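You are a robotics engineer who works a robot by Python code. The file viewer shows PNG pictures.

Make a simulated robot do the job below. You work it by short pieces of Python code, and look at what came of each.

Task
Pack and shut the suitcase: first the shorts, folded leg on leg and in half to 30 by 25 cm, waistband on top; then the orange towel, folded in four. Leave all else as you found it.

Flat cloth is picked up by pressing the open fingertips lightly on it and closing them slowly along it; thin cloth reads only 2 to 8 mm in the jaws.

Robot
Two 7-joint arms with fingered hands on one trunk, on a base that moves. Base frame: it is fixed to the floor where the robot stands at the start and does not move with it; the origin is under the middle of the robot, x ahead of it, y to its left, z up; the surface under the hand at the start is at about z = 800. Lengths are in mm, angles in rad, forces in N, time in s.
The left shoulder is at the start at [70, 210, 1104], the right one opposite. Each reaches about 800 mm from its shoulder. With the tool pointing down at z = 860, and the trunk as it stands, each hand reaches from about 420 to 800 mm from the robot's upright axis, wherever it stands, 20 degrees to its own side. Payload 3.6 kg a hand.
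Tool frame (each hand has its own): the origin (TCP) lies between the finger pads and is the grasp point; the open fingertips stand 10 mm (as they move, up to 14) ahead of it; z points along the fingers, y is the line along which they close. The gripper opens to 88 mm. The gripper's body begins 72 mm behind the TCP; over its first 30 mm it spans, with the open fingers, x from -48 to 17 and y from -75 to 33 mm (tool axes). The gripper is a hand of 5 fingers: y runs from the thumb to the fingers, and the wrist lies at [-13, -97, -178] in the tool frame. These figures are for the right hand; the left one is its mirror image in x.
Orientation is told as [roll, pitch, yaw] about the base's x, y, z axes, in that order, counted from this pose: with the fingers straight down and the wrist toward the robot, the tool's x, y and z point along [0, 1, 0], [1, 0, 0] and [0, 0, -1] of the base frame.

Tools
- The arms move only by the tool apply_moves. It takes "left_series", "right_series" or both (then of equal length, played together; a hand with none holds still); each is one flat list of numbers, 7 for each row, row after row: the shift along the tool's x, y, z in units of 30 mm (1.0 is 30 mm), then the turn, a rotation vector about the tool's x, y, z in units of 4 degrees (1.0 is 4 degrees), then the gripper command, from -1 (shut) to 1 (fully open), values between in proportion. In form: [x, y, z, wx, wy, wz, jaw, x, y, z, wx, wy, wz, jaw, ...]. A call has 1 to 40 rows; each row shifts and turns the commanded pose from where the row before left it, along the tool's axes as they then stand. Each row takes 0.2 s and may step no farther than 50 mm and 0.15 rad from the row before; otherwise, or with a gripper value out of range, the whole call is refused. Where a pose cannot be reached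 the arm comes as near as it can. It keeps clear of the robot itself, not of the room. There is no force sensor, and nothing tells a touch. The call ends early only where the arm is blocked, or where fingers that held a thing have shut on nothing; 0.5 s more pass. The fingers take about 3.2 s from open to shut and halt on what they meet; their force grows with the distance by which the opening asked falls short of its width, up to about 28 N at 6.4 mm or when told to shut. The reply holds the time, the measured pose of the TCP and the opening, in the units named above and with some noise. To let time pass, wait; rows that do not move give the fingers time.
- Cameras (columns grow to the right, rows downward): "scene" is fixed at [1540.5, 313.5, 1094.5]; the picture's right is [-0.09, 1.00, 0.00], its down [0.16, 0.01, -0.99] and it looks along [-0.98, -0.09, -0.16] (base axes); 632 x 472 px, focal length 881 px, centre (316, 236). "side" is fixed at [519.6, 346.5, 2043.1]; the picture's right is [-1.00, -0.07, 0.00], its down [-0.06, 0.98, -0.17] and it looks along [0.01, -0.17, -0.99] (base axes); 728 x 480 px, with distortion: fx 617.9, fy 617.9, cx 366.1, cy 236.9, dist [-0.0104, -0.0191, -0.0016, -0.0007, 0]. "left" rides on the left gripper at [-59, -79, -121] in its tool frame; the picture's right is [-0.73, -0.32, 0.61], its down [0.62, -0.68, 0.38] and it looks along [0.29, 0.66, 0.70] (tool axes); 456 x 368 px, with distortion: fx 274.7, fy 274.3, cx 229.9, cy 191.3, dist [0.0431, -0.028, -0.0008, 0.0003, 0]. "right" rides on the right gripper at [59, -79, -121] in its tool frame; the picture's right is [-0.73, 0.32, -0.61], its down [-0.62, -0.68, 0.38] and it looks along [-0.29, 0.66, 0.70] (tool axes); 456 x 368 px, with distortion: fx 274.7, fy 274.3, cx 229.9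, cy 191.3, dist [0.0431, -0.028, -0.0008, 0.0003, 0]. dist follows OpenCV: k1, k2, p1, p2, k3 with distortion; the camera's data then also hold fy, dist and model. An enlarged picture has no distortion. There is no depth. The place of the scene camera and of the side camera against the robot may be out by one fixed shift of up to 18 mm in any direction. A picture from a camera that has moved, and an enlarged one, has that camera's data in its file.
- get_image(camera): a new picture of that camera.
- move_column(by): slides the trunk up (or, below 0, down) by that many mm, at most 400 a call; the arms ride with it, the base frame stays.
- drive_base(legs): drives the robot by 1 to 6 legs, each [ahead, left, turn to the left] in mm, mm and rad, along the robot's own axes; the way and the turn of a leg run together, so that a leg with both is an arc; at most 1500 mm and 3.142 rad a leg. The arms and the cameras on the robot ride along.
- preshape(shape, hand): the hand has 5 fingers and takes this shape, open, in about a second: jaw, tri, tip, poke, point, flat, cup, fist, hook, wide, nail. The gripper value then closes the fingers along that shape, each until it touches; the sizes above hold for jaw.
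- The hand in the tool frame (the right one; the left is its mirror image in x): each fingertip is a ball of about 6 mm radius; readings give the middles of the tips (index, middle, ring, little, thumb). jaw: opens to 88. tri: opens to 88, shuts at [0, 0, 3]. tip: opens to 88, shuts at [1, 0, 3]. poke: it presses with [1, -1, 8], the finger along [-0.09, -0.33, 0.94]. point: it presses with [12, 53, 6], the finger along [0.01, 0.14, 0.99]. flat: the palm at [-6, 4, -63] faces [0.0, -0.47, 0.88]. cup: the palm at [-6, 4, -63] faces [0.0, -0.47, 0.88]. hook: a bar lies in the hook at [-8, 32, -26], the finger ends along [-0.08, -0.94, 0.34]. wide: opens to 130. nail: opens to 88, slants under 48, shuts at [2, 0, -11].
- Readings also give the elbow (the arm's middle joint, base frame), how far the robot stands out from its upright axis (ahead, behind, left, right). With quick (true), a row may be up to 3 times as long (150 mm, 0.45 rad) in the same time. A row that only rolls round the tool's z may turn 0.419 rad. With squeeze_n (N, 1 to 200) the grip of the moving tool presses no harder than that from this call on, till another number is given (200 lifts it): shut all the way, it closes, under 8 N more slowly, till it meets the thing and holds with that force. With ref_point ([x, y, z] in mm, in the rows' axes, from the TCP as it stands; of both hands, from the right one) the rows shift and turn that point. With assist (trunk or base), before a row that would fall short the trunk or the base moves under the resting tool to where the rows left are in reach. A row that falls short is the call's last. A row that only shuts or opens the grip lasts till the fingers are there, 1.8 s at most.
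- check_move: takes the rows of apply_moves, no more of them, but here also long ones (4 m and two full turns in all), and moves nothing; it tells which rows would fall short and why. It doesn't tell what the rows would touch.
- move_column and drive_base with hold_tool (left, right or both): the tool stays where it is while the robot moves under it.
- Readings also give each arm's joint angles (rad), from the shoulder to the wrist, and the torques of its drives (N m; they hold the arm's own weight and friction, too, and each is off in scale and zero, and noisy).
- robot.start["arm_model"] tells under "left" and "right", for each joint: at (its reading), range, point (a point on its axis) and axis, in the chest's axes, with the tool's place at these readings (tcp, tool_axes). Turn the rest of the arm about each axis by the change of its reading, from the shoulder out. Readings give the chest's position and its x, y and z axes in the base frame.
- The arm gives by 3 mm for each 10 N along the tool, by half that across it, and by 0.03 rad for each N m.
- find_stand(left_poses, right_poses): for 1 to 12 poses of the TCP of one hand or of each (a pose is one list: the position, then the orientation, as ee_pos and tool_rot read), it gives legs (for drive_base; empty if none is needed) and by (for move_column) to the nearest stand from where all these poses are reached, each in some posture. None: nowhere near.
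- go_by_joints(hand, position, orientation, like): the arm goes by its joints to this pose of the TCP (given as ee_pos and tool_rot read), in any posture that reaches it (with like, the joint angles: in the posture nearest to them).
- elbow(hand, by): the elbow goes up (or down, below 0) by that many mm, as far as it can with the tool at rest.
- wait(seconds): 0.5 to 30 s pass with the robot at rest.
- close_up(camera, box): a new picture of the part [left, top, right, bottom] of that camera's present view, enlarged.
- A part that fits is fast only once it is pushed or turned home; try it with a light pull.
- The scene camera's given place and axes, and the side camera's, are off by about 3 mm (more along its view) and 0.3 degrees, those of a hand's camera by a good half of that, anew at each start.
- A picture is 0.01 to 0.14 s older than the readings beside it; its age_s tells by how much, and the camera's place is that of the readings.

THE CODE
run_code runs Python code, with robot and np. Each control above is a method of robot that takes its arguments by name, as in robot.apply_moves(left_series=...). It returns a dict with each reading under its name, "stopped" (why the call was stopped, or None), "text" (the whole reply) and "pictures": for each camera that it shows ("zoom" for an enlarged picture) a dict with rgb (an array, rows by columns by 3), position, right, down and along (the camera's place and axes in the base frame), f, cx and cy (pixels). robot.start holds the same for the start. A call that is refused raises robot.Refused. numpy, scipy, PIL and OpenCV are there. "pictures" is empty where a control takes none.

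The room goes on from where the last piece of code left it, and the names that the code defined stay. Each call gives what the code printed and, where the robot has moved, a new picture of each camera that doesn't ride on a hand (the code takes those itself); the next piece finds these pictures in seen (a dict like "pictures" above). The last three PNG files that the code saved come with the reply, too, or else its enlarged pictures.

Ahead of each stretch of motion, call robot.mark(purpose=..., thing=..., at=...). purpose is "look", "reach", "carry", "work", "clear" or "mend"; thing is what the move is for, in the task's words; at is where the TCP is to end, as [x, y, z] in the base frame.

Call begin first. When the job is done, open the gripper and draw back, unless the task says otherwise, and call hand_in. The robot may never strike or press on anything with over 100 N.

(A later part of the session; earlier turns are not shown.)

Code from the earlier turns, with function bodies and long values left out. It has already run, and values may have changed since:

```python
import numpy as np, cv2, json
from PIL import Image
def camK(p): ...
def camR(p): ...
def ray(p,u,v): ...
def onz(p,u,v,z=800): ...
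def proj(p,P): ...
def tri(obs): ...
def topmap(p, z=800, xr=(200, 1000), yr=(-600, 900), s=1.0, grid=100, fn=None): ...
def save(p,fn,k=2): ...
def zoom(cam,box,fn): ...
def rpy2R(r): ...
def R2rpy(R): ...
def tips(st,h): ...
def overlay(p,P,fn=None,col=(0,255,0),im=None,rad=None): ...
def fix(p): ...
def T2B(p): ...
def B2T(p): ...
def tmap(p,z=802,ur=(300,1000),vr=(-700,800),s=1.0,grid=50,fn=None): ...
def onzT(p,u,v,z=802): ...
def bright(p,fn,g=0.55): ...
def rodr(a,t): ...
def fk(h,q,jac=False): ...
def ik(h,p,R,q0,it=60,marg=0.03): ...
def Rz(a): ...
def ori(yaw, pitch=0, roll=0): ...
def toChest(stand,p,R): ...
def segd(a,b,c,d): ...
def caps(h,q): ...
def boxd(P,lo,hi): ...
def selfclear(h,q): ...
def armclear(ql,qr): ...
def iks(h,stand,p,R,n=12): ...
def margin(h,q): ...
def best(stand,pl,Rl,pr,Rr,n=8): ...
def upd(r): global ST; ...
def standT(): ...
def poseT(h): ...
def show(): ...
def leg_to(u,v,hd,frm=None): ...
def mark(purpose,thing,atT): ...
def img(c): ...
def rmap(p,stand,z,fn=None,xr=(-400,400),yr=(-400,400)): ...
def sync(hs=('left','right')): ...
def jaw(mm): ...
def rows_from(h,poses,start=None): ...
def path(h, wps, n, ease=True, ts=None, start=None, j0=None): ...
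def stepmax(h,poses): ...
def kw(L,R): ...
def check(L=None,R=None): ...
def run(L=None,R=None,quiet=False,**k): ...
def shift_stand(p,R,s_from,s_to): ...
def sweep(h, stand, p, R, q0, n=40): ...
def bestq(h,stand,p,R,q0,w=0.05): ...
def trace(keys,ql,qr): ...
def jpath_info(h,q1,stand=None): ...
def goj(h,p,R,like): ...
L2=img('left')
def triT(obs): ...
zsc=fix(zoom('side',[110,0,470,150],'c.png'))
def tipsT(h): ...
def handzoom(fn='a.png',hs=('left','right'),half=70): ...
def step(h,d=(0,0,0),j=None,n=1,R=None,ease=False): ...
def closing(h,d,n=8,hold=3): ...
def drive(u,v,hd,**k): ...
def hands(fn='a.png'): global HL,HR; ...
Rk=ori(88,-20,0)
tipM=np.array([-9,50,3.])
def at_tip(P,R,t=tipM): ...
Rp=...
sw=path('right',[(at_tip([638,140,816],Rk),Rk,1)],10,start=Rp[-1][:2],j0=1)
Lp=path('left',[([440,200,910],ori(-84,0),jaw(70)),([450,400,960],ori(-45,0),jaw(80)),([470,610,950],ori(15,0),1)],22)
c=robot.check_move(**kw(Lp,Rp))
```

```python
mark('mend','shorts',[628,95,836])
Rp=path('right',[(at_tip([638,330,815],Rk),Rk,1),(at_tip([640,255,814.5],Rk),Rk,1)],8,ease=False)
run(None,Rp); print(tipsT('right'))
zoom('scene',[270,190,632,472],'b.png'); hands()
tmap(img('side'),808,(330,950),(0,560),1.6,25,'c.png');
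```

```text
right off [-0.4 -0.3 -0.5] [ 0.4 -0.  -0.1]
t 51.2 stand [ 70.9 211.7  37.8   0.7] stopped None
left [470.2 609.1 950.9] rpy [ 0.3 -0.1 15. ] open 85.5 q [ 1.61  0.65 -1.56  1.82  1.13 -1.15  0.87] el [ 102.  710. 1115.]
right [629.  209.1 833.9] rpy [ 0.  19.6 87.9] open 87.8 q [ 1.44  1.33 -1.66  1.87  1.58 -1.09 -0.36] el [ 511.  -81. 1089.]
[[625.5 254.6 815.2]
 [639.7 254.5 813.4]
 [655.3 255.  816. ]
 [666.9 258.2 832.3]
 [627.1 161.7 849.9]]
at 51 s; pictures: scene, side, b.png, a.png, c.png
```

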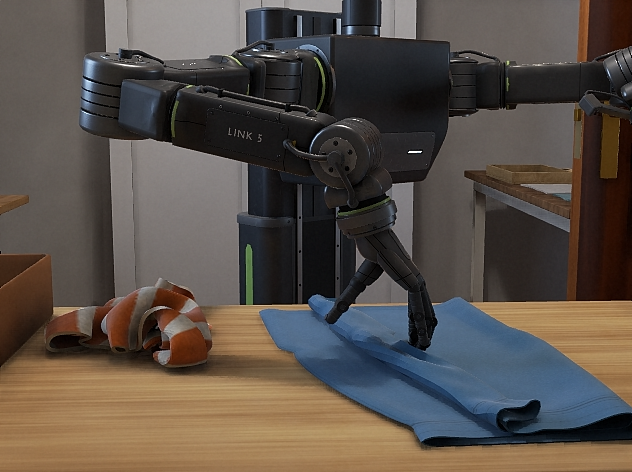

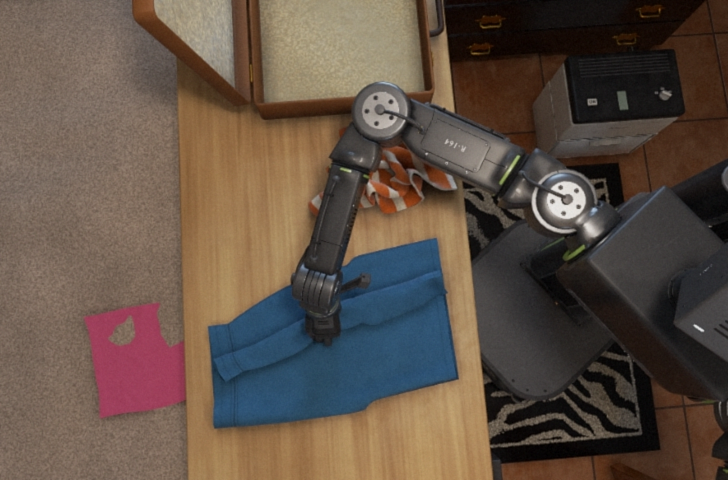

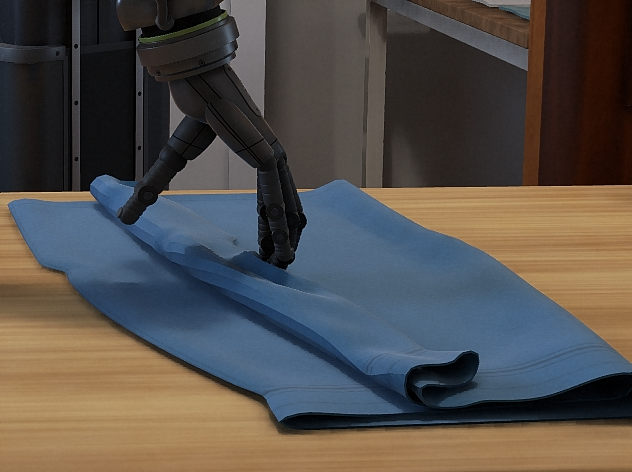

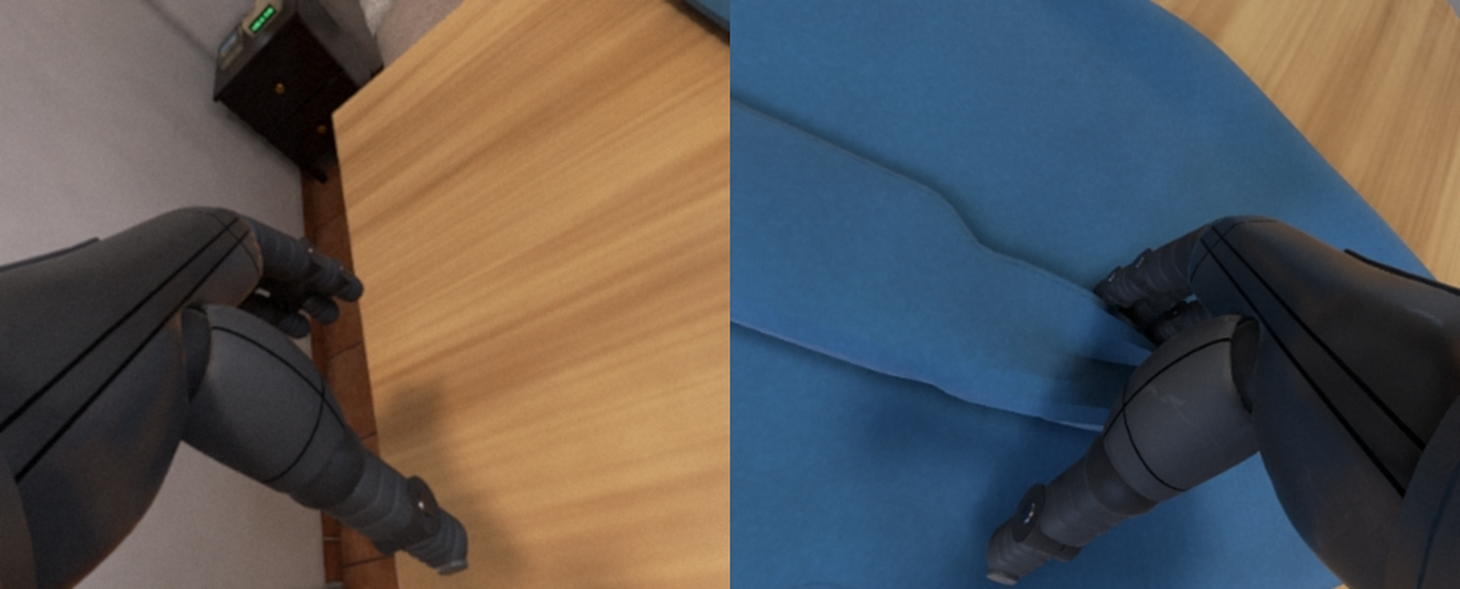

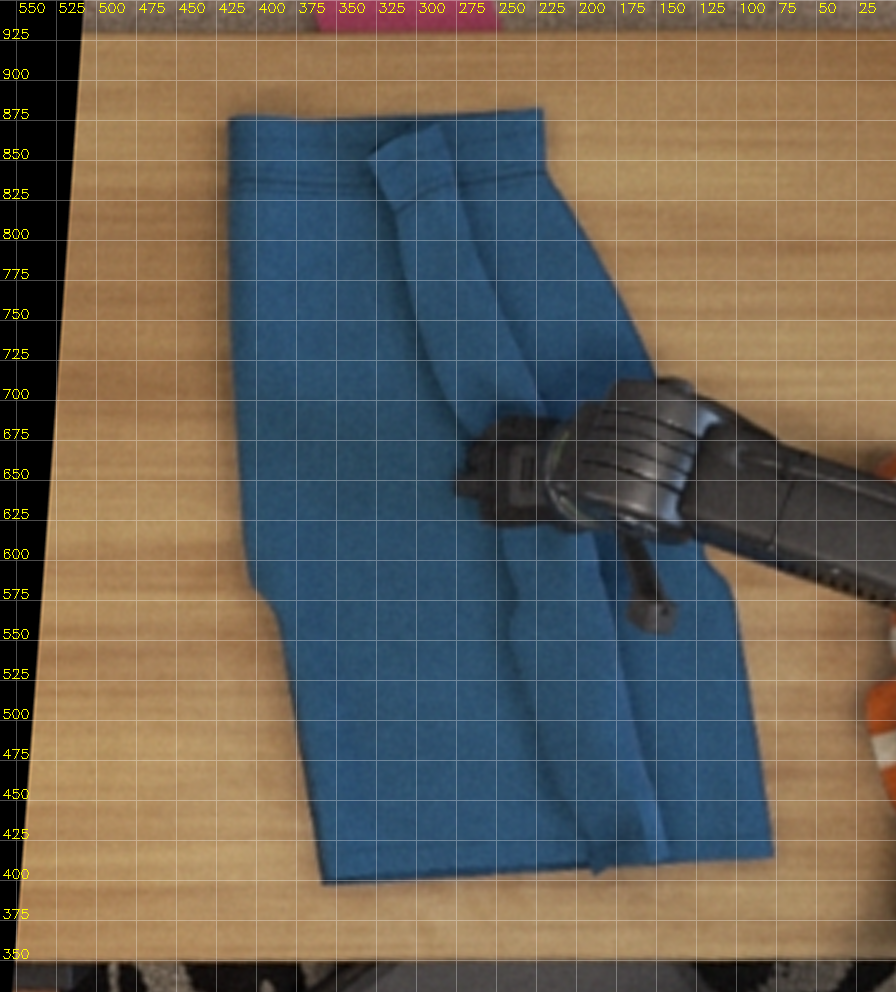

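```python
Rp=path('right',[(at_tip([645,175,815],Rk),Rk,1)],7,ease=False)
run(None,Rp); print(tipsT('right'))
zoom('scene',[250,190,632,472],'b.png'); hands()
tmap(img('side'),808,(330,950),(0,560),1.6,25,'c.png');
```

```text
right off [ 0.3 -0.3 -1.1] [ 0.4 -0.  -0.2]
t 53.0 stand [ 70.9 211.7  37.8   0.7] stopped None
left [470.3 608.9 950.9] rpy [ 0.3 -0.1 15. ] open 85.5 q [ 1.61  0.65 -1.56  1.82  1.13 -1.15  0.86] el [ 102.  710. 1115.]
right [634.7 129.1 833.8] rpy [ 0.  19.6 87.8] open 87.8 q [ 1.4   1.54 -1.64  1.89  1.66 -1.09 -0.57] el [ 471. -130. 1096.]
[[630.8 174.6 815.4]
 [645.4 174.5 813.3]
 [661.1 174.9 815.9]
 [672.7 178.  832.2]
 [632.6  81.6 849.8]]
at 53 s; pictures: scene, side, b.png, a.png, c.png
```

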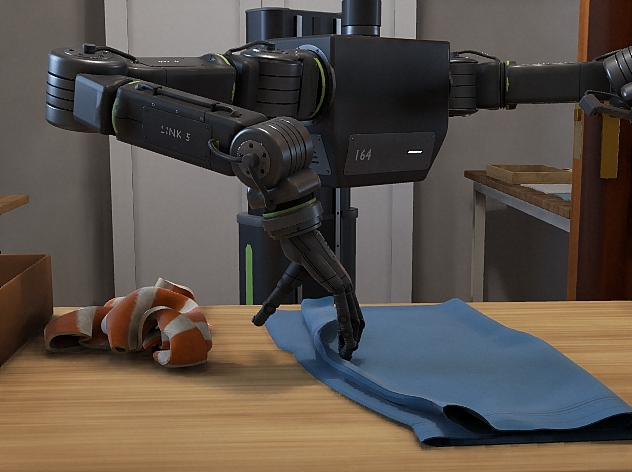

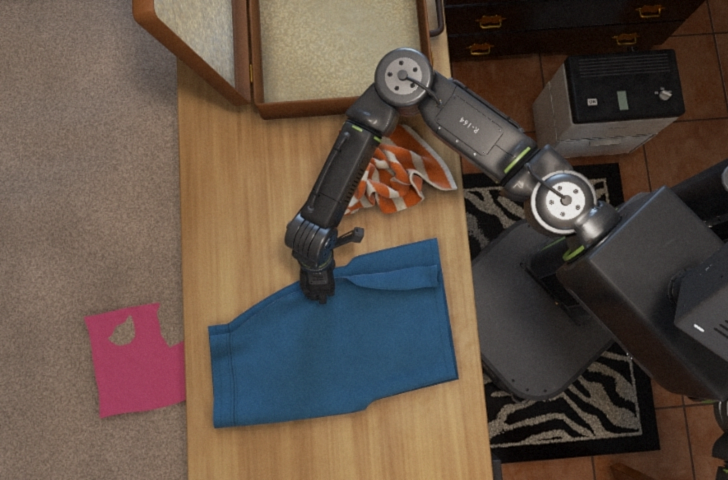

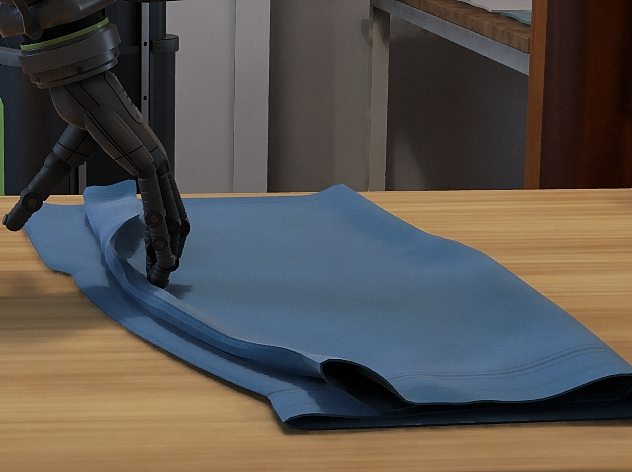

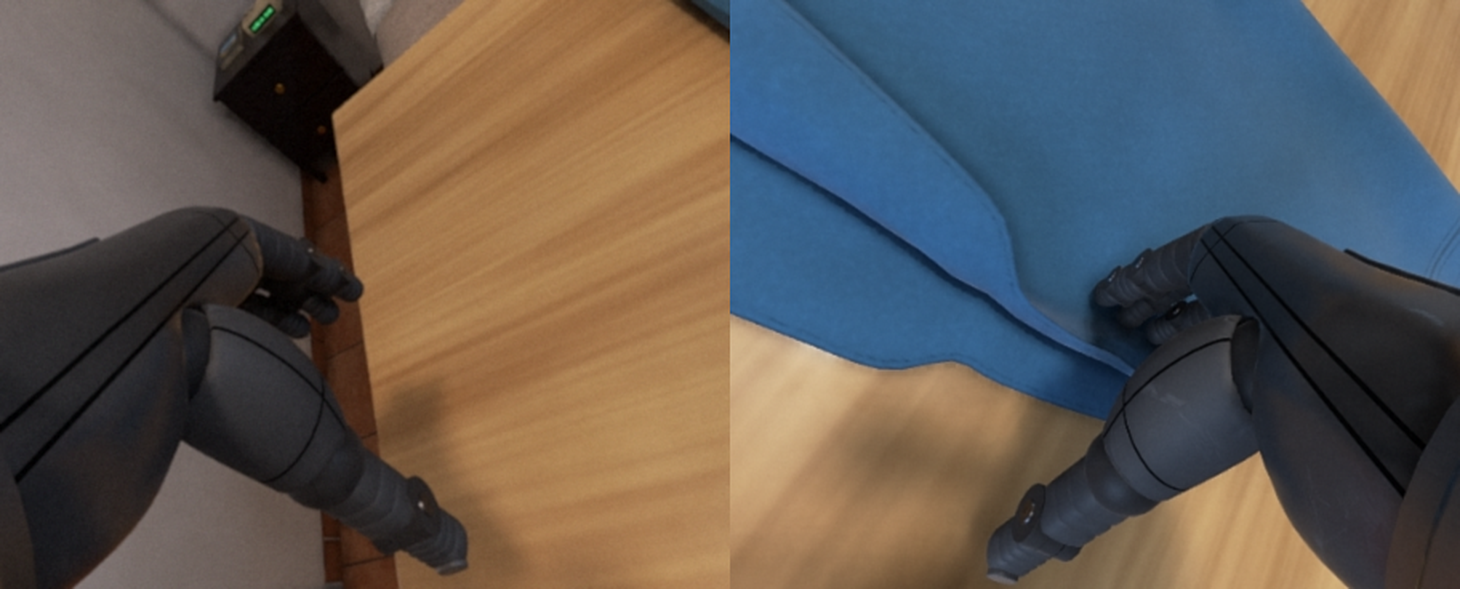

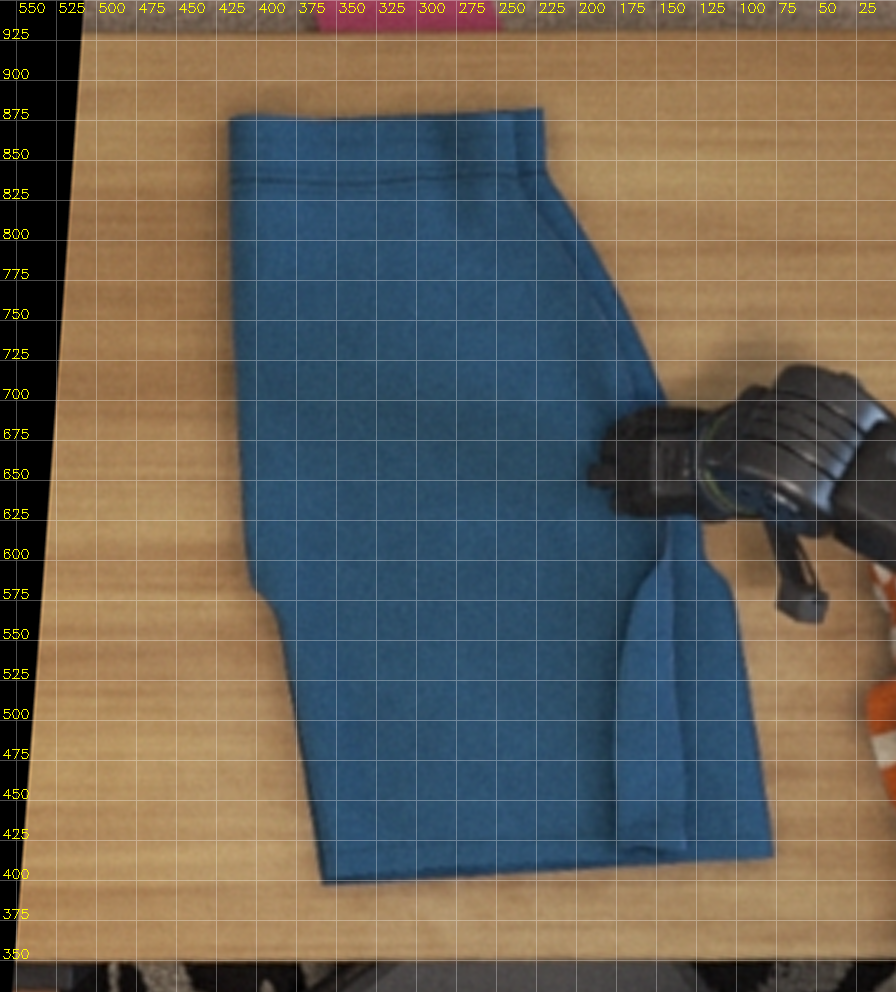

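```python
t70=np.array([-9,41,3.])
Rk2=ori(95,-18,0); Rk3=ori(105,-15,6)
Rp=path('right',[(at_tip([600,146,815.5],Rk,t70),Rk,jaw(70)),(at_tip([520,125,815.5],Rk2,t70),Rk2,jaw(70)),(at_tip([450,110,816.5],Rk3,t70),Rk3,jaw(70))],14)
c=check(None,Rp)
if 'fall short' not in c['text']:
    mark('mend','shorts',Rp[-1][0])
    run(None,Rp); print(tipsT('right'))
    zoom('scene',[200,190,632,472],'b.png'); hands()
    tmap(img('side'),808,(330,950),(0,560),1.6,25,'c.png');
```

```text
right 14 max step [17.52   0.046]
every row is in reach
right fingertips at the last pose, as now bent (base frame): [[414.0, 173.0, 816.0], [427.0, 179.0, 812.0], [441.0, 185.0, 813.0], [453.0, 192.0, 829.0], [457.0, 87.0, 841.0]]
right off [ 0.5  0.1 -0.9] [ 0.3 -0.  -0. ]
t 56.7 stand [ 70.9 211.7  37.8   1.7] stopped None
left [470.2 609.2 950.8] rpy [ 0.3  0.  15. ] open 85.5 q [ 1.61  0.65 -1.57  1.82  1.13 -1.14  0.87] el [ 103.  710. 1116.]
right [452.1  70.6 830. ] rpy [  5.9  14.7 105. ] open 70.8 q [ 1.41  2.01 -1.83  2.44  1.67 -1.04 -0.82] el [ 348. -205. 1115.]
[[437.3 106.9 817.7]
 [450.6 110.5 815.9]
 [464.4 114.  816.1]
 [476.6 121.7 827.9]
 [462.2  31.4 837.5]]
at 57 s; pictures: scene, side, b.png, a.png, c.png
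```

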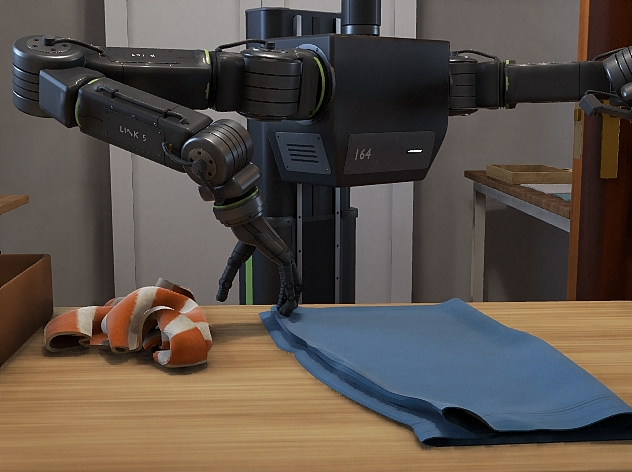

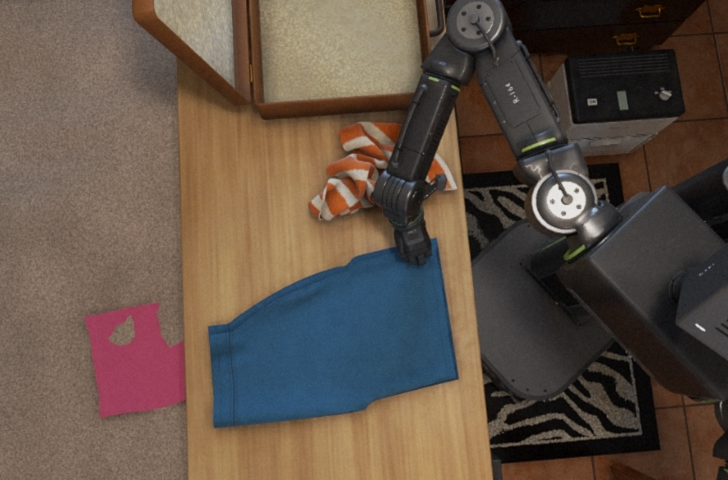

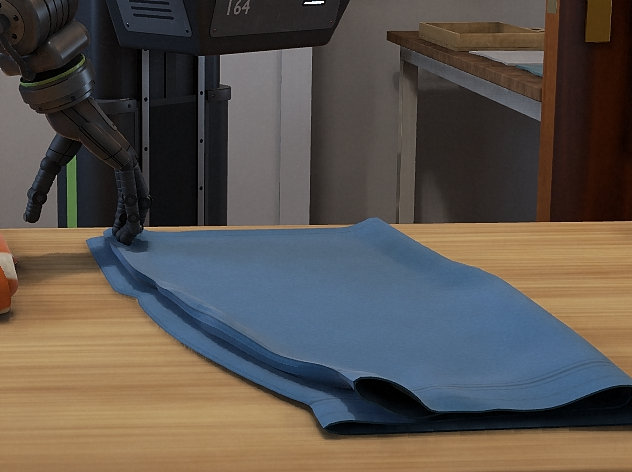

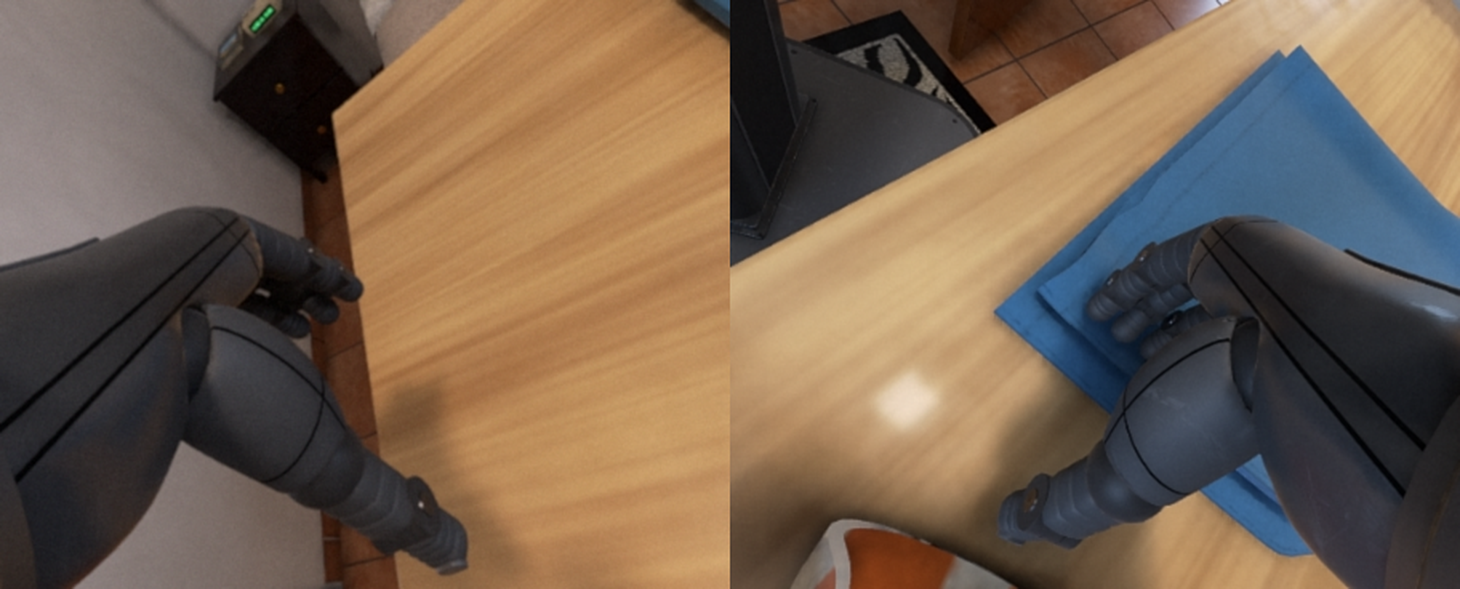

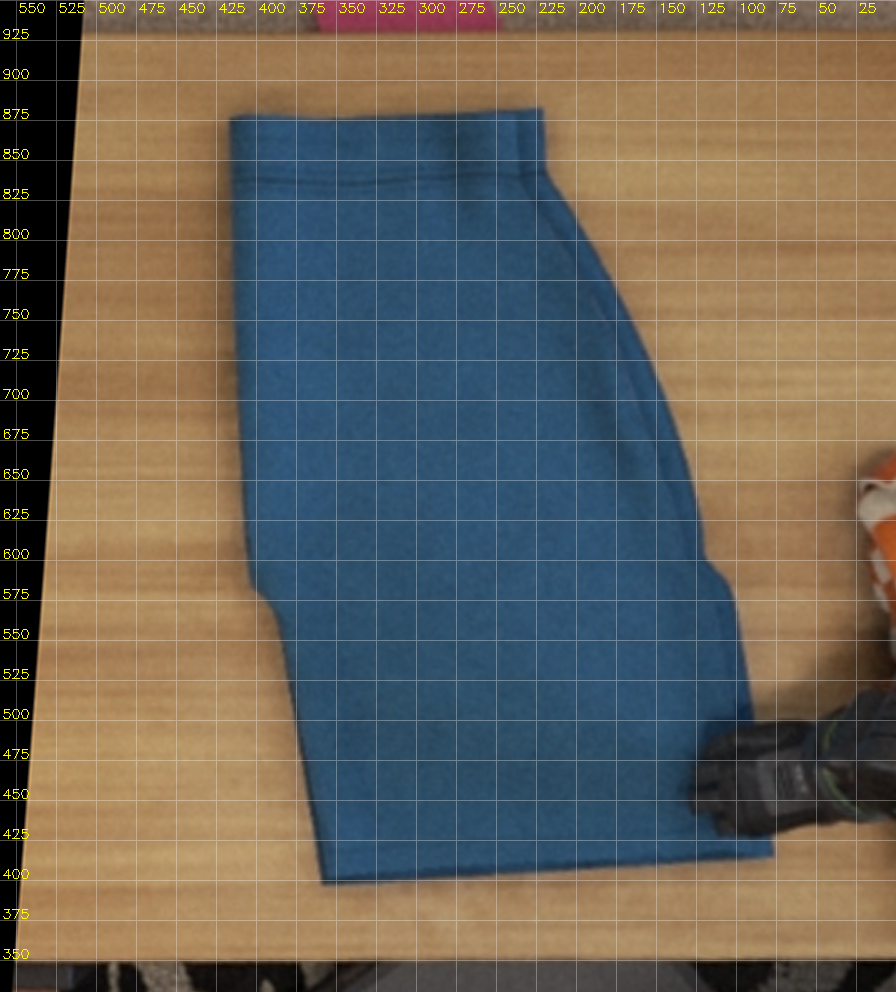

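```python
print('handle',[onzT(zsc,*q,845) for q in [(650,88),(672,75),(662,2)]],'catch',onzT(zsc,653,125,870),onzT(zsc,654,152,870))
print('floor corners',[onzT(zsc,*q,806) for q in [(313,226),(636,204),(301,1),(617,1)]])
print('rim',[onzT(zsc,*q,883) for q in [(293,229),(655,203),(280,1),(638,1)]])
print('lid',[ (z,onzT(zsc,47,52,z),onzT(zsc,90,55,z)) for z in (1180,1220,1250)])
ql0=np.array([1.6,0.65,-1.56,1.8,1.13,-1.15,0.87]); qr0=np.array([1.5,0.7,-1.6,1.8,2.0,-1.1,-0.8])
for SP,SC in (((95,200,-12,150),(95,-55,-12,150)),((75,200,-20,150),(75,-60,-20,150)),((75,200,-20,220),(75,-60,-20,220))):
    dv=SP[1]-SC[1]; print(SP,SC)
    keys=[('pick',SP,([638,368,810],ori(-6)),([647,182,810],ori(11))),
      ('lift',SP,([660,200,1120],ori(-8)),([660,14,1120],ori(8))),
      ('over',SC,([660,200-dv,1120],ori(-8)),([660,14-dv,1120],ori(8))),
      ('above',SC,([710,-280,1110],ori(-8)),([710,-466,1110],ori(8))),
      ('touch',SC,([705,-280,1015],ori(-8)),([705,-466,1015],ori(8))),
      ('mid',SC,([610,-280,920],ori(-8,10)),([610,-466,920],ori(8,10))),
      ('end',SC,([510,-280,850],ori(-8,15)),([510,-466,850],ori(8,15)))]
    trace(keys,ql0,qr0)
im=np.array(Image.fromarray(L2['rgb'][0:110,0:200]).resize((1000,550),Image.LANCZOS)); Image.fromarray(im).save('a.png')
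```

```text
handle [array([ 389.3, -348.5,  845. ]), array([ 365.3, -361.3,  845. ]), array([ 368. , -444.3,  845. ])] catch [ 393.8 -295.1  870. ] [ 395.4 -266.1  870. ]
floor corners [array([ 749.6, -239.4,  806. ]), array([ 409.9, -239.2,  806. ]), array([ 751.2, -497.3,  806. ]), array([ 409.8, -472.5,  806. ])]
rim [array([ 758.3, -205.4,  883. ]), array([ 401.3, -206.6,  883. ]), array([ 761.3, -450.5,  883. ]), array([ 398.7, -424.2,  883. ])]
lid [(1180, array([ 888.7, -234.5, 1180. ]), array([ 856.6, -229.8, 1180. ])), (1220, array([ 874. , -210.7, 1220. ]), array([ 843.4, -206.2, 1220. ])), (1250, array([ 863. , -192.8, 1250. ]), array([ 833.5, -188.5, 1250. ]))]
(95, 200, -12, 150) (95, -55, -12, 150)
pick L[ 1.   1.  -1.7  1.8  0.3 -0.8  1.5] m0.60 c235 R[ 0.9  0.  -1.5  1.1  0.4 -0.9  1. ] m0.44 c139 arms 48
lift L[ 2.1  0.6 -2.1  1.9  1.3 -1.1  1.5] m0.36 c208 R[ 1.9  0.5 -1.9  1.7  1.4 -0.9  0.9] m0.50 c226 arms 47
over L[ 2.1  0.6 -2.1  1.9  1.3 -1.1  1.5] m0.36 c208 R[ 1.9  0.5 -1.9  1.7  1.4 -0.9  0.9] m0.50 c226 arms 47
above L[ 1.8 -0.1 -1.9  0.9  1.4 -1.1  1.2] m0.26 c172 R[ 1.7  0.7 -1.7  1.1  1.7 -0.9  0. ] m0.49 c260 arms 47
touch L[ 1.6 -0.1 -1.8  0.9  1.1 -1.1  1.3] m0.28 c180 R[ 1.6  0.7 -1.8  1.1  1.6 -0.7  0. ] m0.68 c262 arms 46
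mid L[ 1.5 -0.2 -2.1  1.3  0.8 -1.2  2. ] m0.22 c178 R[ 1.2  1.1 -1.6  1.6  1.  -0.4  0.5] m0.93 c284 arms 52
end L[ 1.4 -0.3 -2.3  1.4  0.6 -1.4  2.3] m0.04 c136 R[ 0.5  1.2 -1.1  1.8  0.3 -0.3  0.9] m0.74 c266 arms 55
(75, 200, -20, 150) (75, -60, -20, 150)
pick L[ 0.9  1.2 -1.7  1.8  0.3 -0.8  1.6] m0.65 c254 R[ 1.  -0.3 -1.6  0.7  0.6 -0.7  0.8] m0.15 c122 arms 48
lift L[ 2.2  0.8 -2.2  2.   1.2 -1.1  1.4] m0.31 c223 R[ 1.8  0.3 -1.8  1.4  1.4 -0.9  0.7] m0.48 c208 arms 47
over L[ 2.2  0.8 -2.2  2.   1.2 -1.1  1.4] m0.31 c223 R[ 1.8  0.3 -1.8  1.4  1.4 -0.9  0.7] m0.48 c208 arms 47
above L[ 2.   0.  -2.2  1.1  1.6 -1.   1.3] m0.36 c179 R[ 1.7  0.3 -1.7  0.6  1.8 -1.  -0.2] m0.46 c219 arms 47
touch L[ 1.7  0.  -2.2  1.1  1.3 -1.   1.4] m0.41 c191 R[ 1.5  0.3 -1.7  0.7  1.8 -0.8 -0.2] m0.62 c221 arms 47
mid L[ 1.6 -0.  -2.2  1.5  0.8 -1.1  2.1] m0.27 c190 R[ 1.2  0.8 -1.6  1.4  1.2 -0.5  0.3] m0.96 c259 arms 52
end L[ 1.5 -0.3 -2.5  1.5  0.7 -1.3  2.5] m0.10 c160 R[ 0.7  1.  -1.3  1.6  0.6 -0.3  0.5] m0.88 c250 arms 55
(75, 200, -20, 220) (75, -60, -20, 220)
pick L[ 0.7  1.  -1.6  1.5  0.2 -0.7  1.6] m0.75 c254 R X arms 310
lift L[ 2.   0.8 -2.2  2.   1.  -1.1  1.6] m0.35 c230 R[ 1.6  0.3 -1.7  1.4  1.2 -0.9  0.8] m0.47 c217 arms 47
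over L[ 2.   0.8 -2.2  2.   1.  -1.1  1.6] m0.35 c230 R[ 1.6  0.3 -1.7  1.4  1.2 -0.9  0.8] m0.47 c217 arms 47
above L[ 1.8  0.  -2.1  1.1  1.4 -1.   1.4] m0.41 c190 R[ 1.5  0.3 -1.4  0.6  1.5 -0.9 -0.2] m0.49 c219 arms 47
touch L[ 1.5  0.  -2.   1.   1.1 -1.   1.5] m0.44 c192 R[ 1.3  0.3 -1.4  0.5  1.6 -0.8 -0.4] m0.46 c205 arms 47
mid L[ 1.4 -0.  -2.2  1.3  0.6 -1.1  2.1] m0.29 c182 R[ 0.9  0.7 -1.3  1.2  1.1 -0.5  0. ] m0.96 c229 arms 52
end L[ 1.3 -0.2 -2.5  1.3  0.6 -1.3  2.4] m0.11 c153 R[ 0.5  0.8 -1.1  1.4  0.8 -0.2  0.2] m1.11 c235 arms 55
at 57 s; pictures: a.png
```

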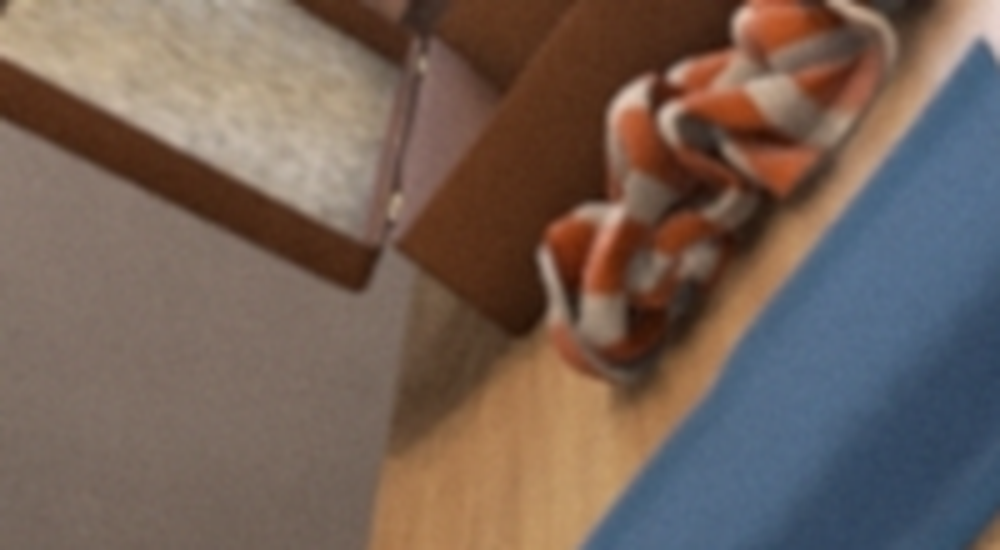

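```python
print('far right rim',onzT(L2,84,6,883),'hinges',onzT(L2,79.4,41,883),onzT(L2,84.4,13,883),'far left',onzT(L2,80,48.5,883))
mark('reach','shorts',[647,182,810])
upd(robot.move_column(by=150)); sync()
drive(82,265,-18)
RL=ori(-6); RR=ori(11)
Lp=path('left',[([632,340,980],ori(-15),1),([638,366,860],RL,1)],20)
Rp=path('right',[([470,40,980],ori(30,0,0),1),([630,170,925],ori(14),1),([647,182,860],RR,1)],20)
c=check(Lp,Rp)
tmap(img('side'),808,(330,950),(0,560),1.6,25,'c.png');
```

```text
far right rim [ 803. -763.  883.] hinges [ 779.5 -330.8  883. ] [ 783.9 -625.6  883. ] far left [ 763.9 -241.5  883. ]
t 62.4 stand [ 80.4 263.1 -18.  150.4] stopped None
left [ 635.   156.9 1100.5] rpy [  0.   -0.2 -40.8] open 85.5 q [ 1.62  0.66 -1.57  1.82  1.13 -1.13  0.87] el [ 511.  519. 1267.]
right [ 178.9 -130.6  980. ] rpy [ 6.  14.7 49.1] open 70.8 q [ 1.4   2.02 -1.82  2.44  1.67 -1.04 -0.82] el [-107. -199. 1265.]
left 20 max step [21.422  0.045]
right 20 max step [43.824  0.051]
every row is in reach
left fingertips at the last pose, as now bent (base frame): [[631.0, 447.0, 857.0], [632.0, 462.0, 855.0], [631.0, 475.0, 859.0], [629.0, 488.0, 875.0], [532.0, 449.0, 858.0]]
right fingertips at the last pose, as now bent (base frame): [[653.0, 288.0, 856.0], [658.0, 274.0, 856.0], [662.0, 261.0, 859.0], [667.0, 249.0, 873.0], [577.0, 256.0, 856.0]]
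at 62 s; pictures: scene, side, c.png
```

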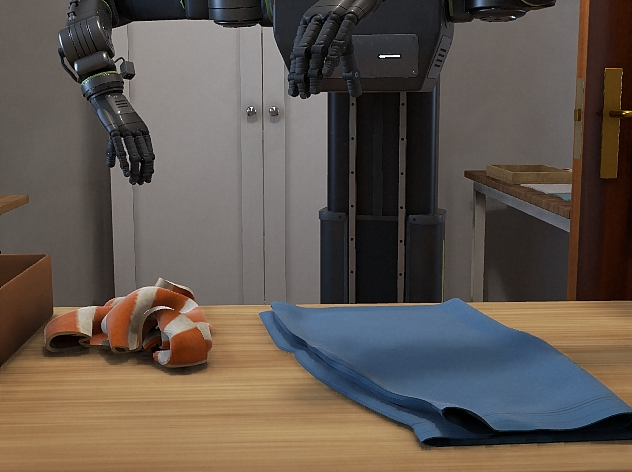

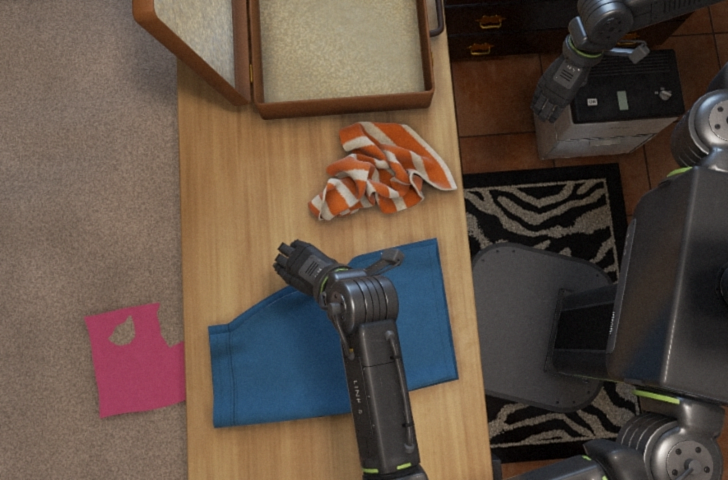

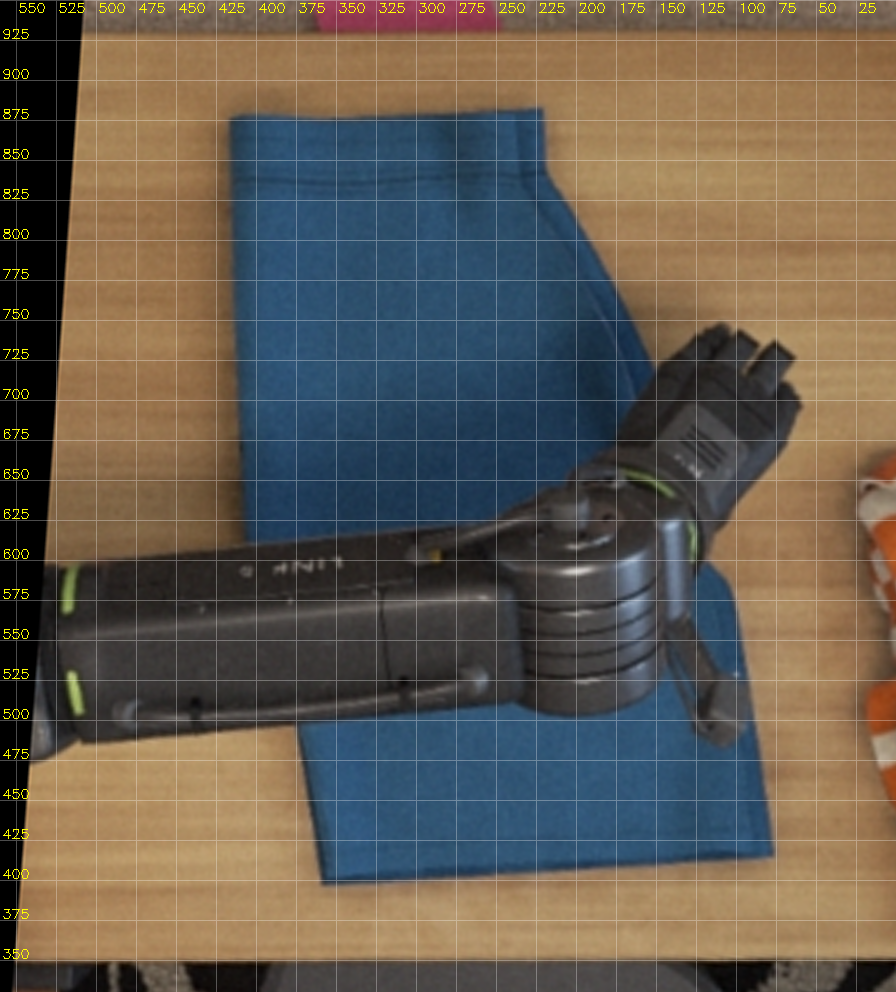

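```python
L5=img('left'); save(L5,'b.png'); R5=img('right')
RL=ori(-6,1); RR=ori(11,1)
Lp=path('left',[([632,340,980],ori(-15),1),([637,366,860],RL,1),([637,366,825],RL,1)],22,ts=[0.55,0.88,1])
Rp=path('right',[([470,40,980],ori(30,0,0),1),([625,168,925],ori(14),1),([646,183,860],RR,1),([646,183,825],RR,1)],22,ts=[0.42,0.72,0.88,1])
Lp+=[(np.array([637,366,z]),RL,1) for z in (817,812,809.5)]; Rp+=[(np.array([646,183,z]),RR,1) for z in (817,812,809.5)]
c=check(Lp,Rp)
if 'fall short' not in c['text']:
    run(Lp,Rp)
    for h in ('left','right'): print(tipsT(h))
    hands()
```

```text
left 25 max step [21.914  0.047]
right 25 max step [47.539  0.056]
every row is in reach
left fingertips at the last pose, as now bent (base frame): [[630.0, 447.0, 808.0], [631.0, 462.0, 806.0], [630.0, 475.0, 810.0], [628.0, 488.0, 826.0], [531.0, 448.0, 807.0]]
right fingertips at the last pose, as now bent (base frame): [[652.0, 289.0, 806.0], [657.0, 275.0, 807.0], [661.0, 262.0, 809.0], [666.0, 250.0, 823.0], [576.0, 257.0, 805.0]]
left off [0.3 1.4 3. ] [-0.3 -0.  -0.1]
right off [0.2 1.8 2.4] [-0.   0.1  0.1]
t 68.0 stand [ 80.3 263.2 -18.  150.8] stopped None
left [637.3 367.4 812.5] rpy [-0.3 -1.  -6.1] open 85.5 q [ 1.02  0.96 -1.76  1.76  0.28 -0.91  1.65] el [ 444.  616. 1145.]
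right [646.2 184.8 811.9] rpy [-0.  -0.9 11.1] open 85.5 q [ 1.06  0.02 -1.7   1.01  0.62 -0.7   0.94] el [ 342.  -17. 1100.]
[[685.6 356.6 812.3]
 [688.5 371.4 810.6]
 [688.9 384.8 813.5]
 [688.4 398.3 828.8]
 [587.9 372.3 810.6]]
[[693.5 199.9 811.1]
 [696.8 184.6 810. ]
 [700.  171.6 812.7]
 [699.3 159.3 828.7]
 [597.4 175.4 809.9]]
at 68 s; pictures: scene, side, b.png, a.png
```

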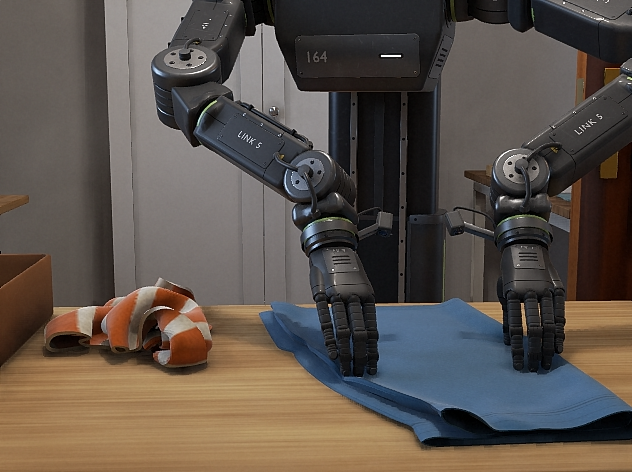

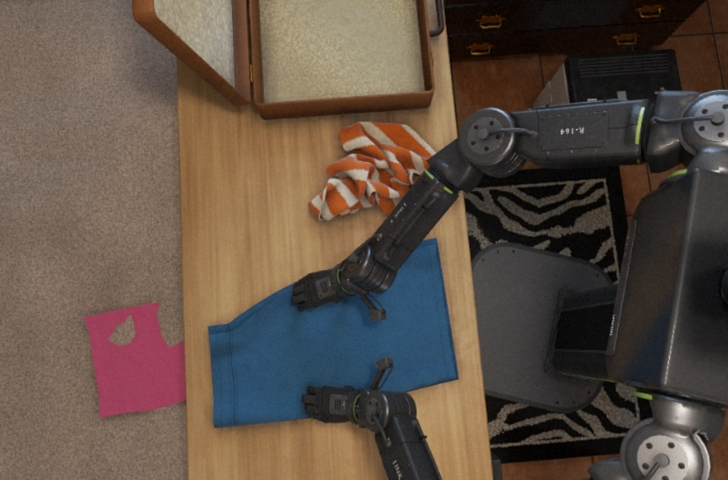

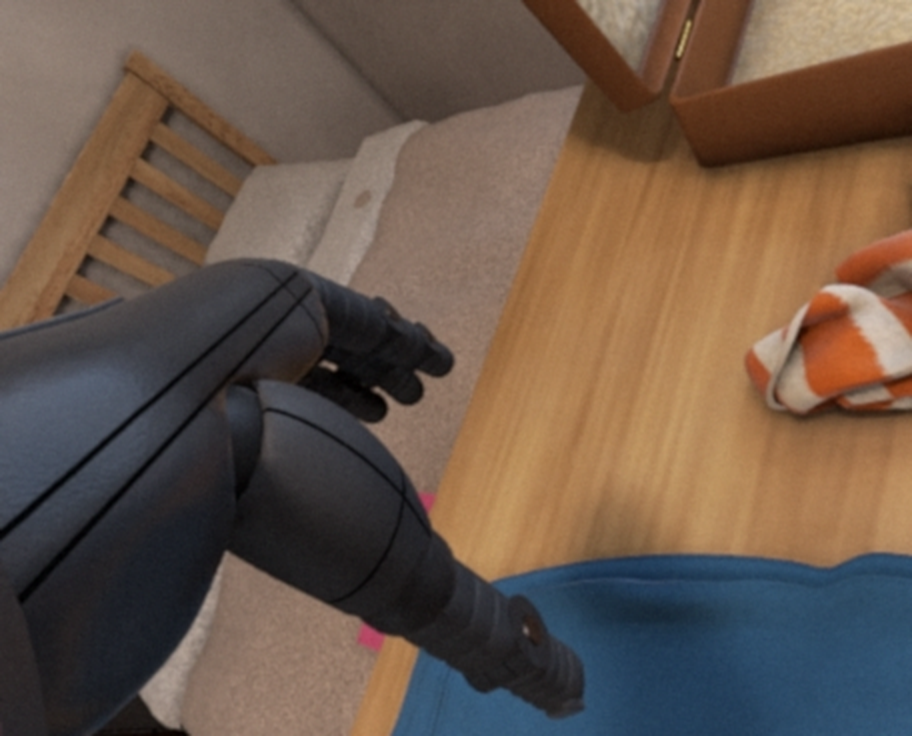

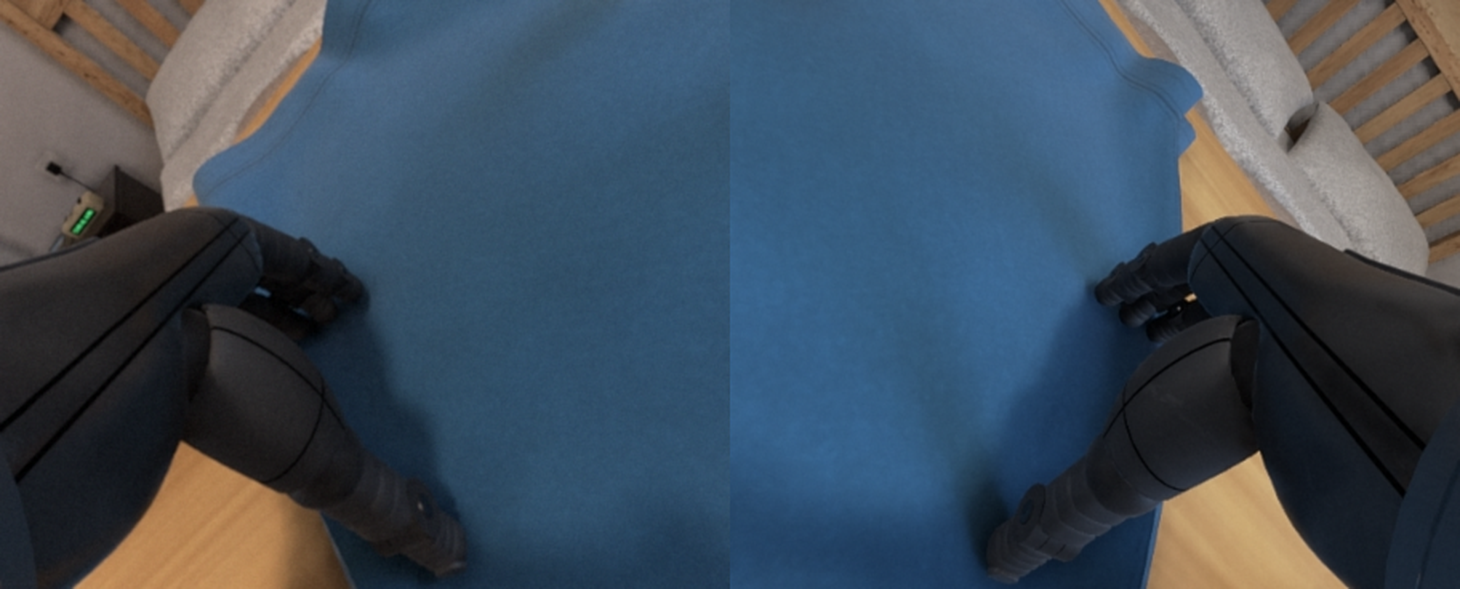

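```python
mark('work','shorts',[642,275,810])
run(step('left',j=jaw(45),n=9),step('right',j=jaw(45),n=9))
for h in ('left','right'): print(tipsT(h))
zoom('scene',[250,250,632,472],'b.png'); hands()
tmap(img('side'),808,(330,950),(0,560),1.6,25,'c.png');
```

```text
left off [ 1.5 -0.1  3.3] [-0.5 -0.1 -0.3]
right off [0.9 3.1 2.6] [ 0.2 -0.   0.2]
t 74.0 stand [ 80.4 263.1 -18.  150.7] stopped None
left [638.5 365.9 812.8] rpy [-0.5 -1.2 -6.3] open 22.5 q [ 1.02  0.96 -1.76  1.76  0.28 -0.91  1.65] el [ 444.  616. 1145.]
right [646.9 186.1 812.1] rpy [ 0.2 -1.1 11.2] open 21.8 q [ 1.06  0.02 -1.7   1.02  0.62 -0.7   0.94] el [ 342.  -17. 1099.]
[[654.1 359.  810.1]
 [656.4 373.2 810.4]
 [655.8 387.4 812.9]
 [657.9 400.3 823.3]
 [631.1 364.2 813.8]]
[[662.2 194.1 809.2]
 [666.9 181.1 809.2]
 [667.5 166.9 810.9]
 [670.5 153.5 822. ]
 [641.6 186.  812.9]]
at 75 s; pictures: scene, side, b.png, a.png, c.png
```

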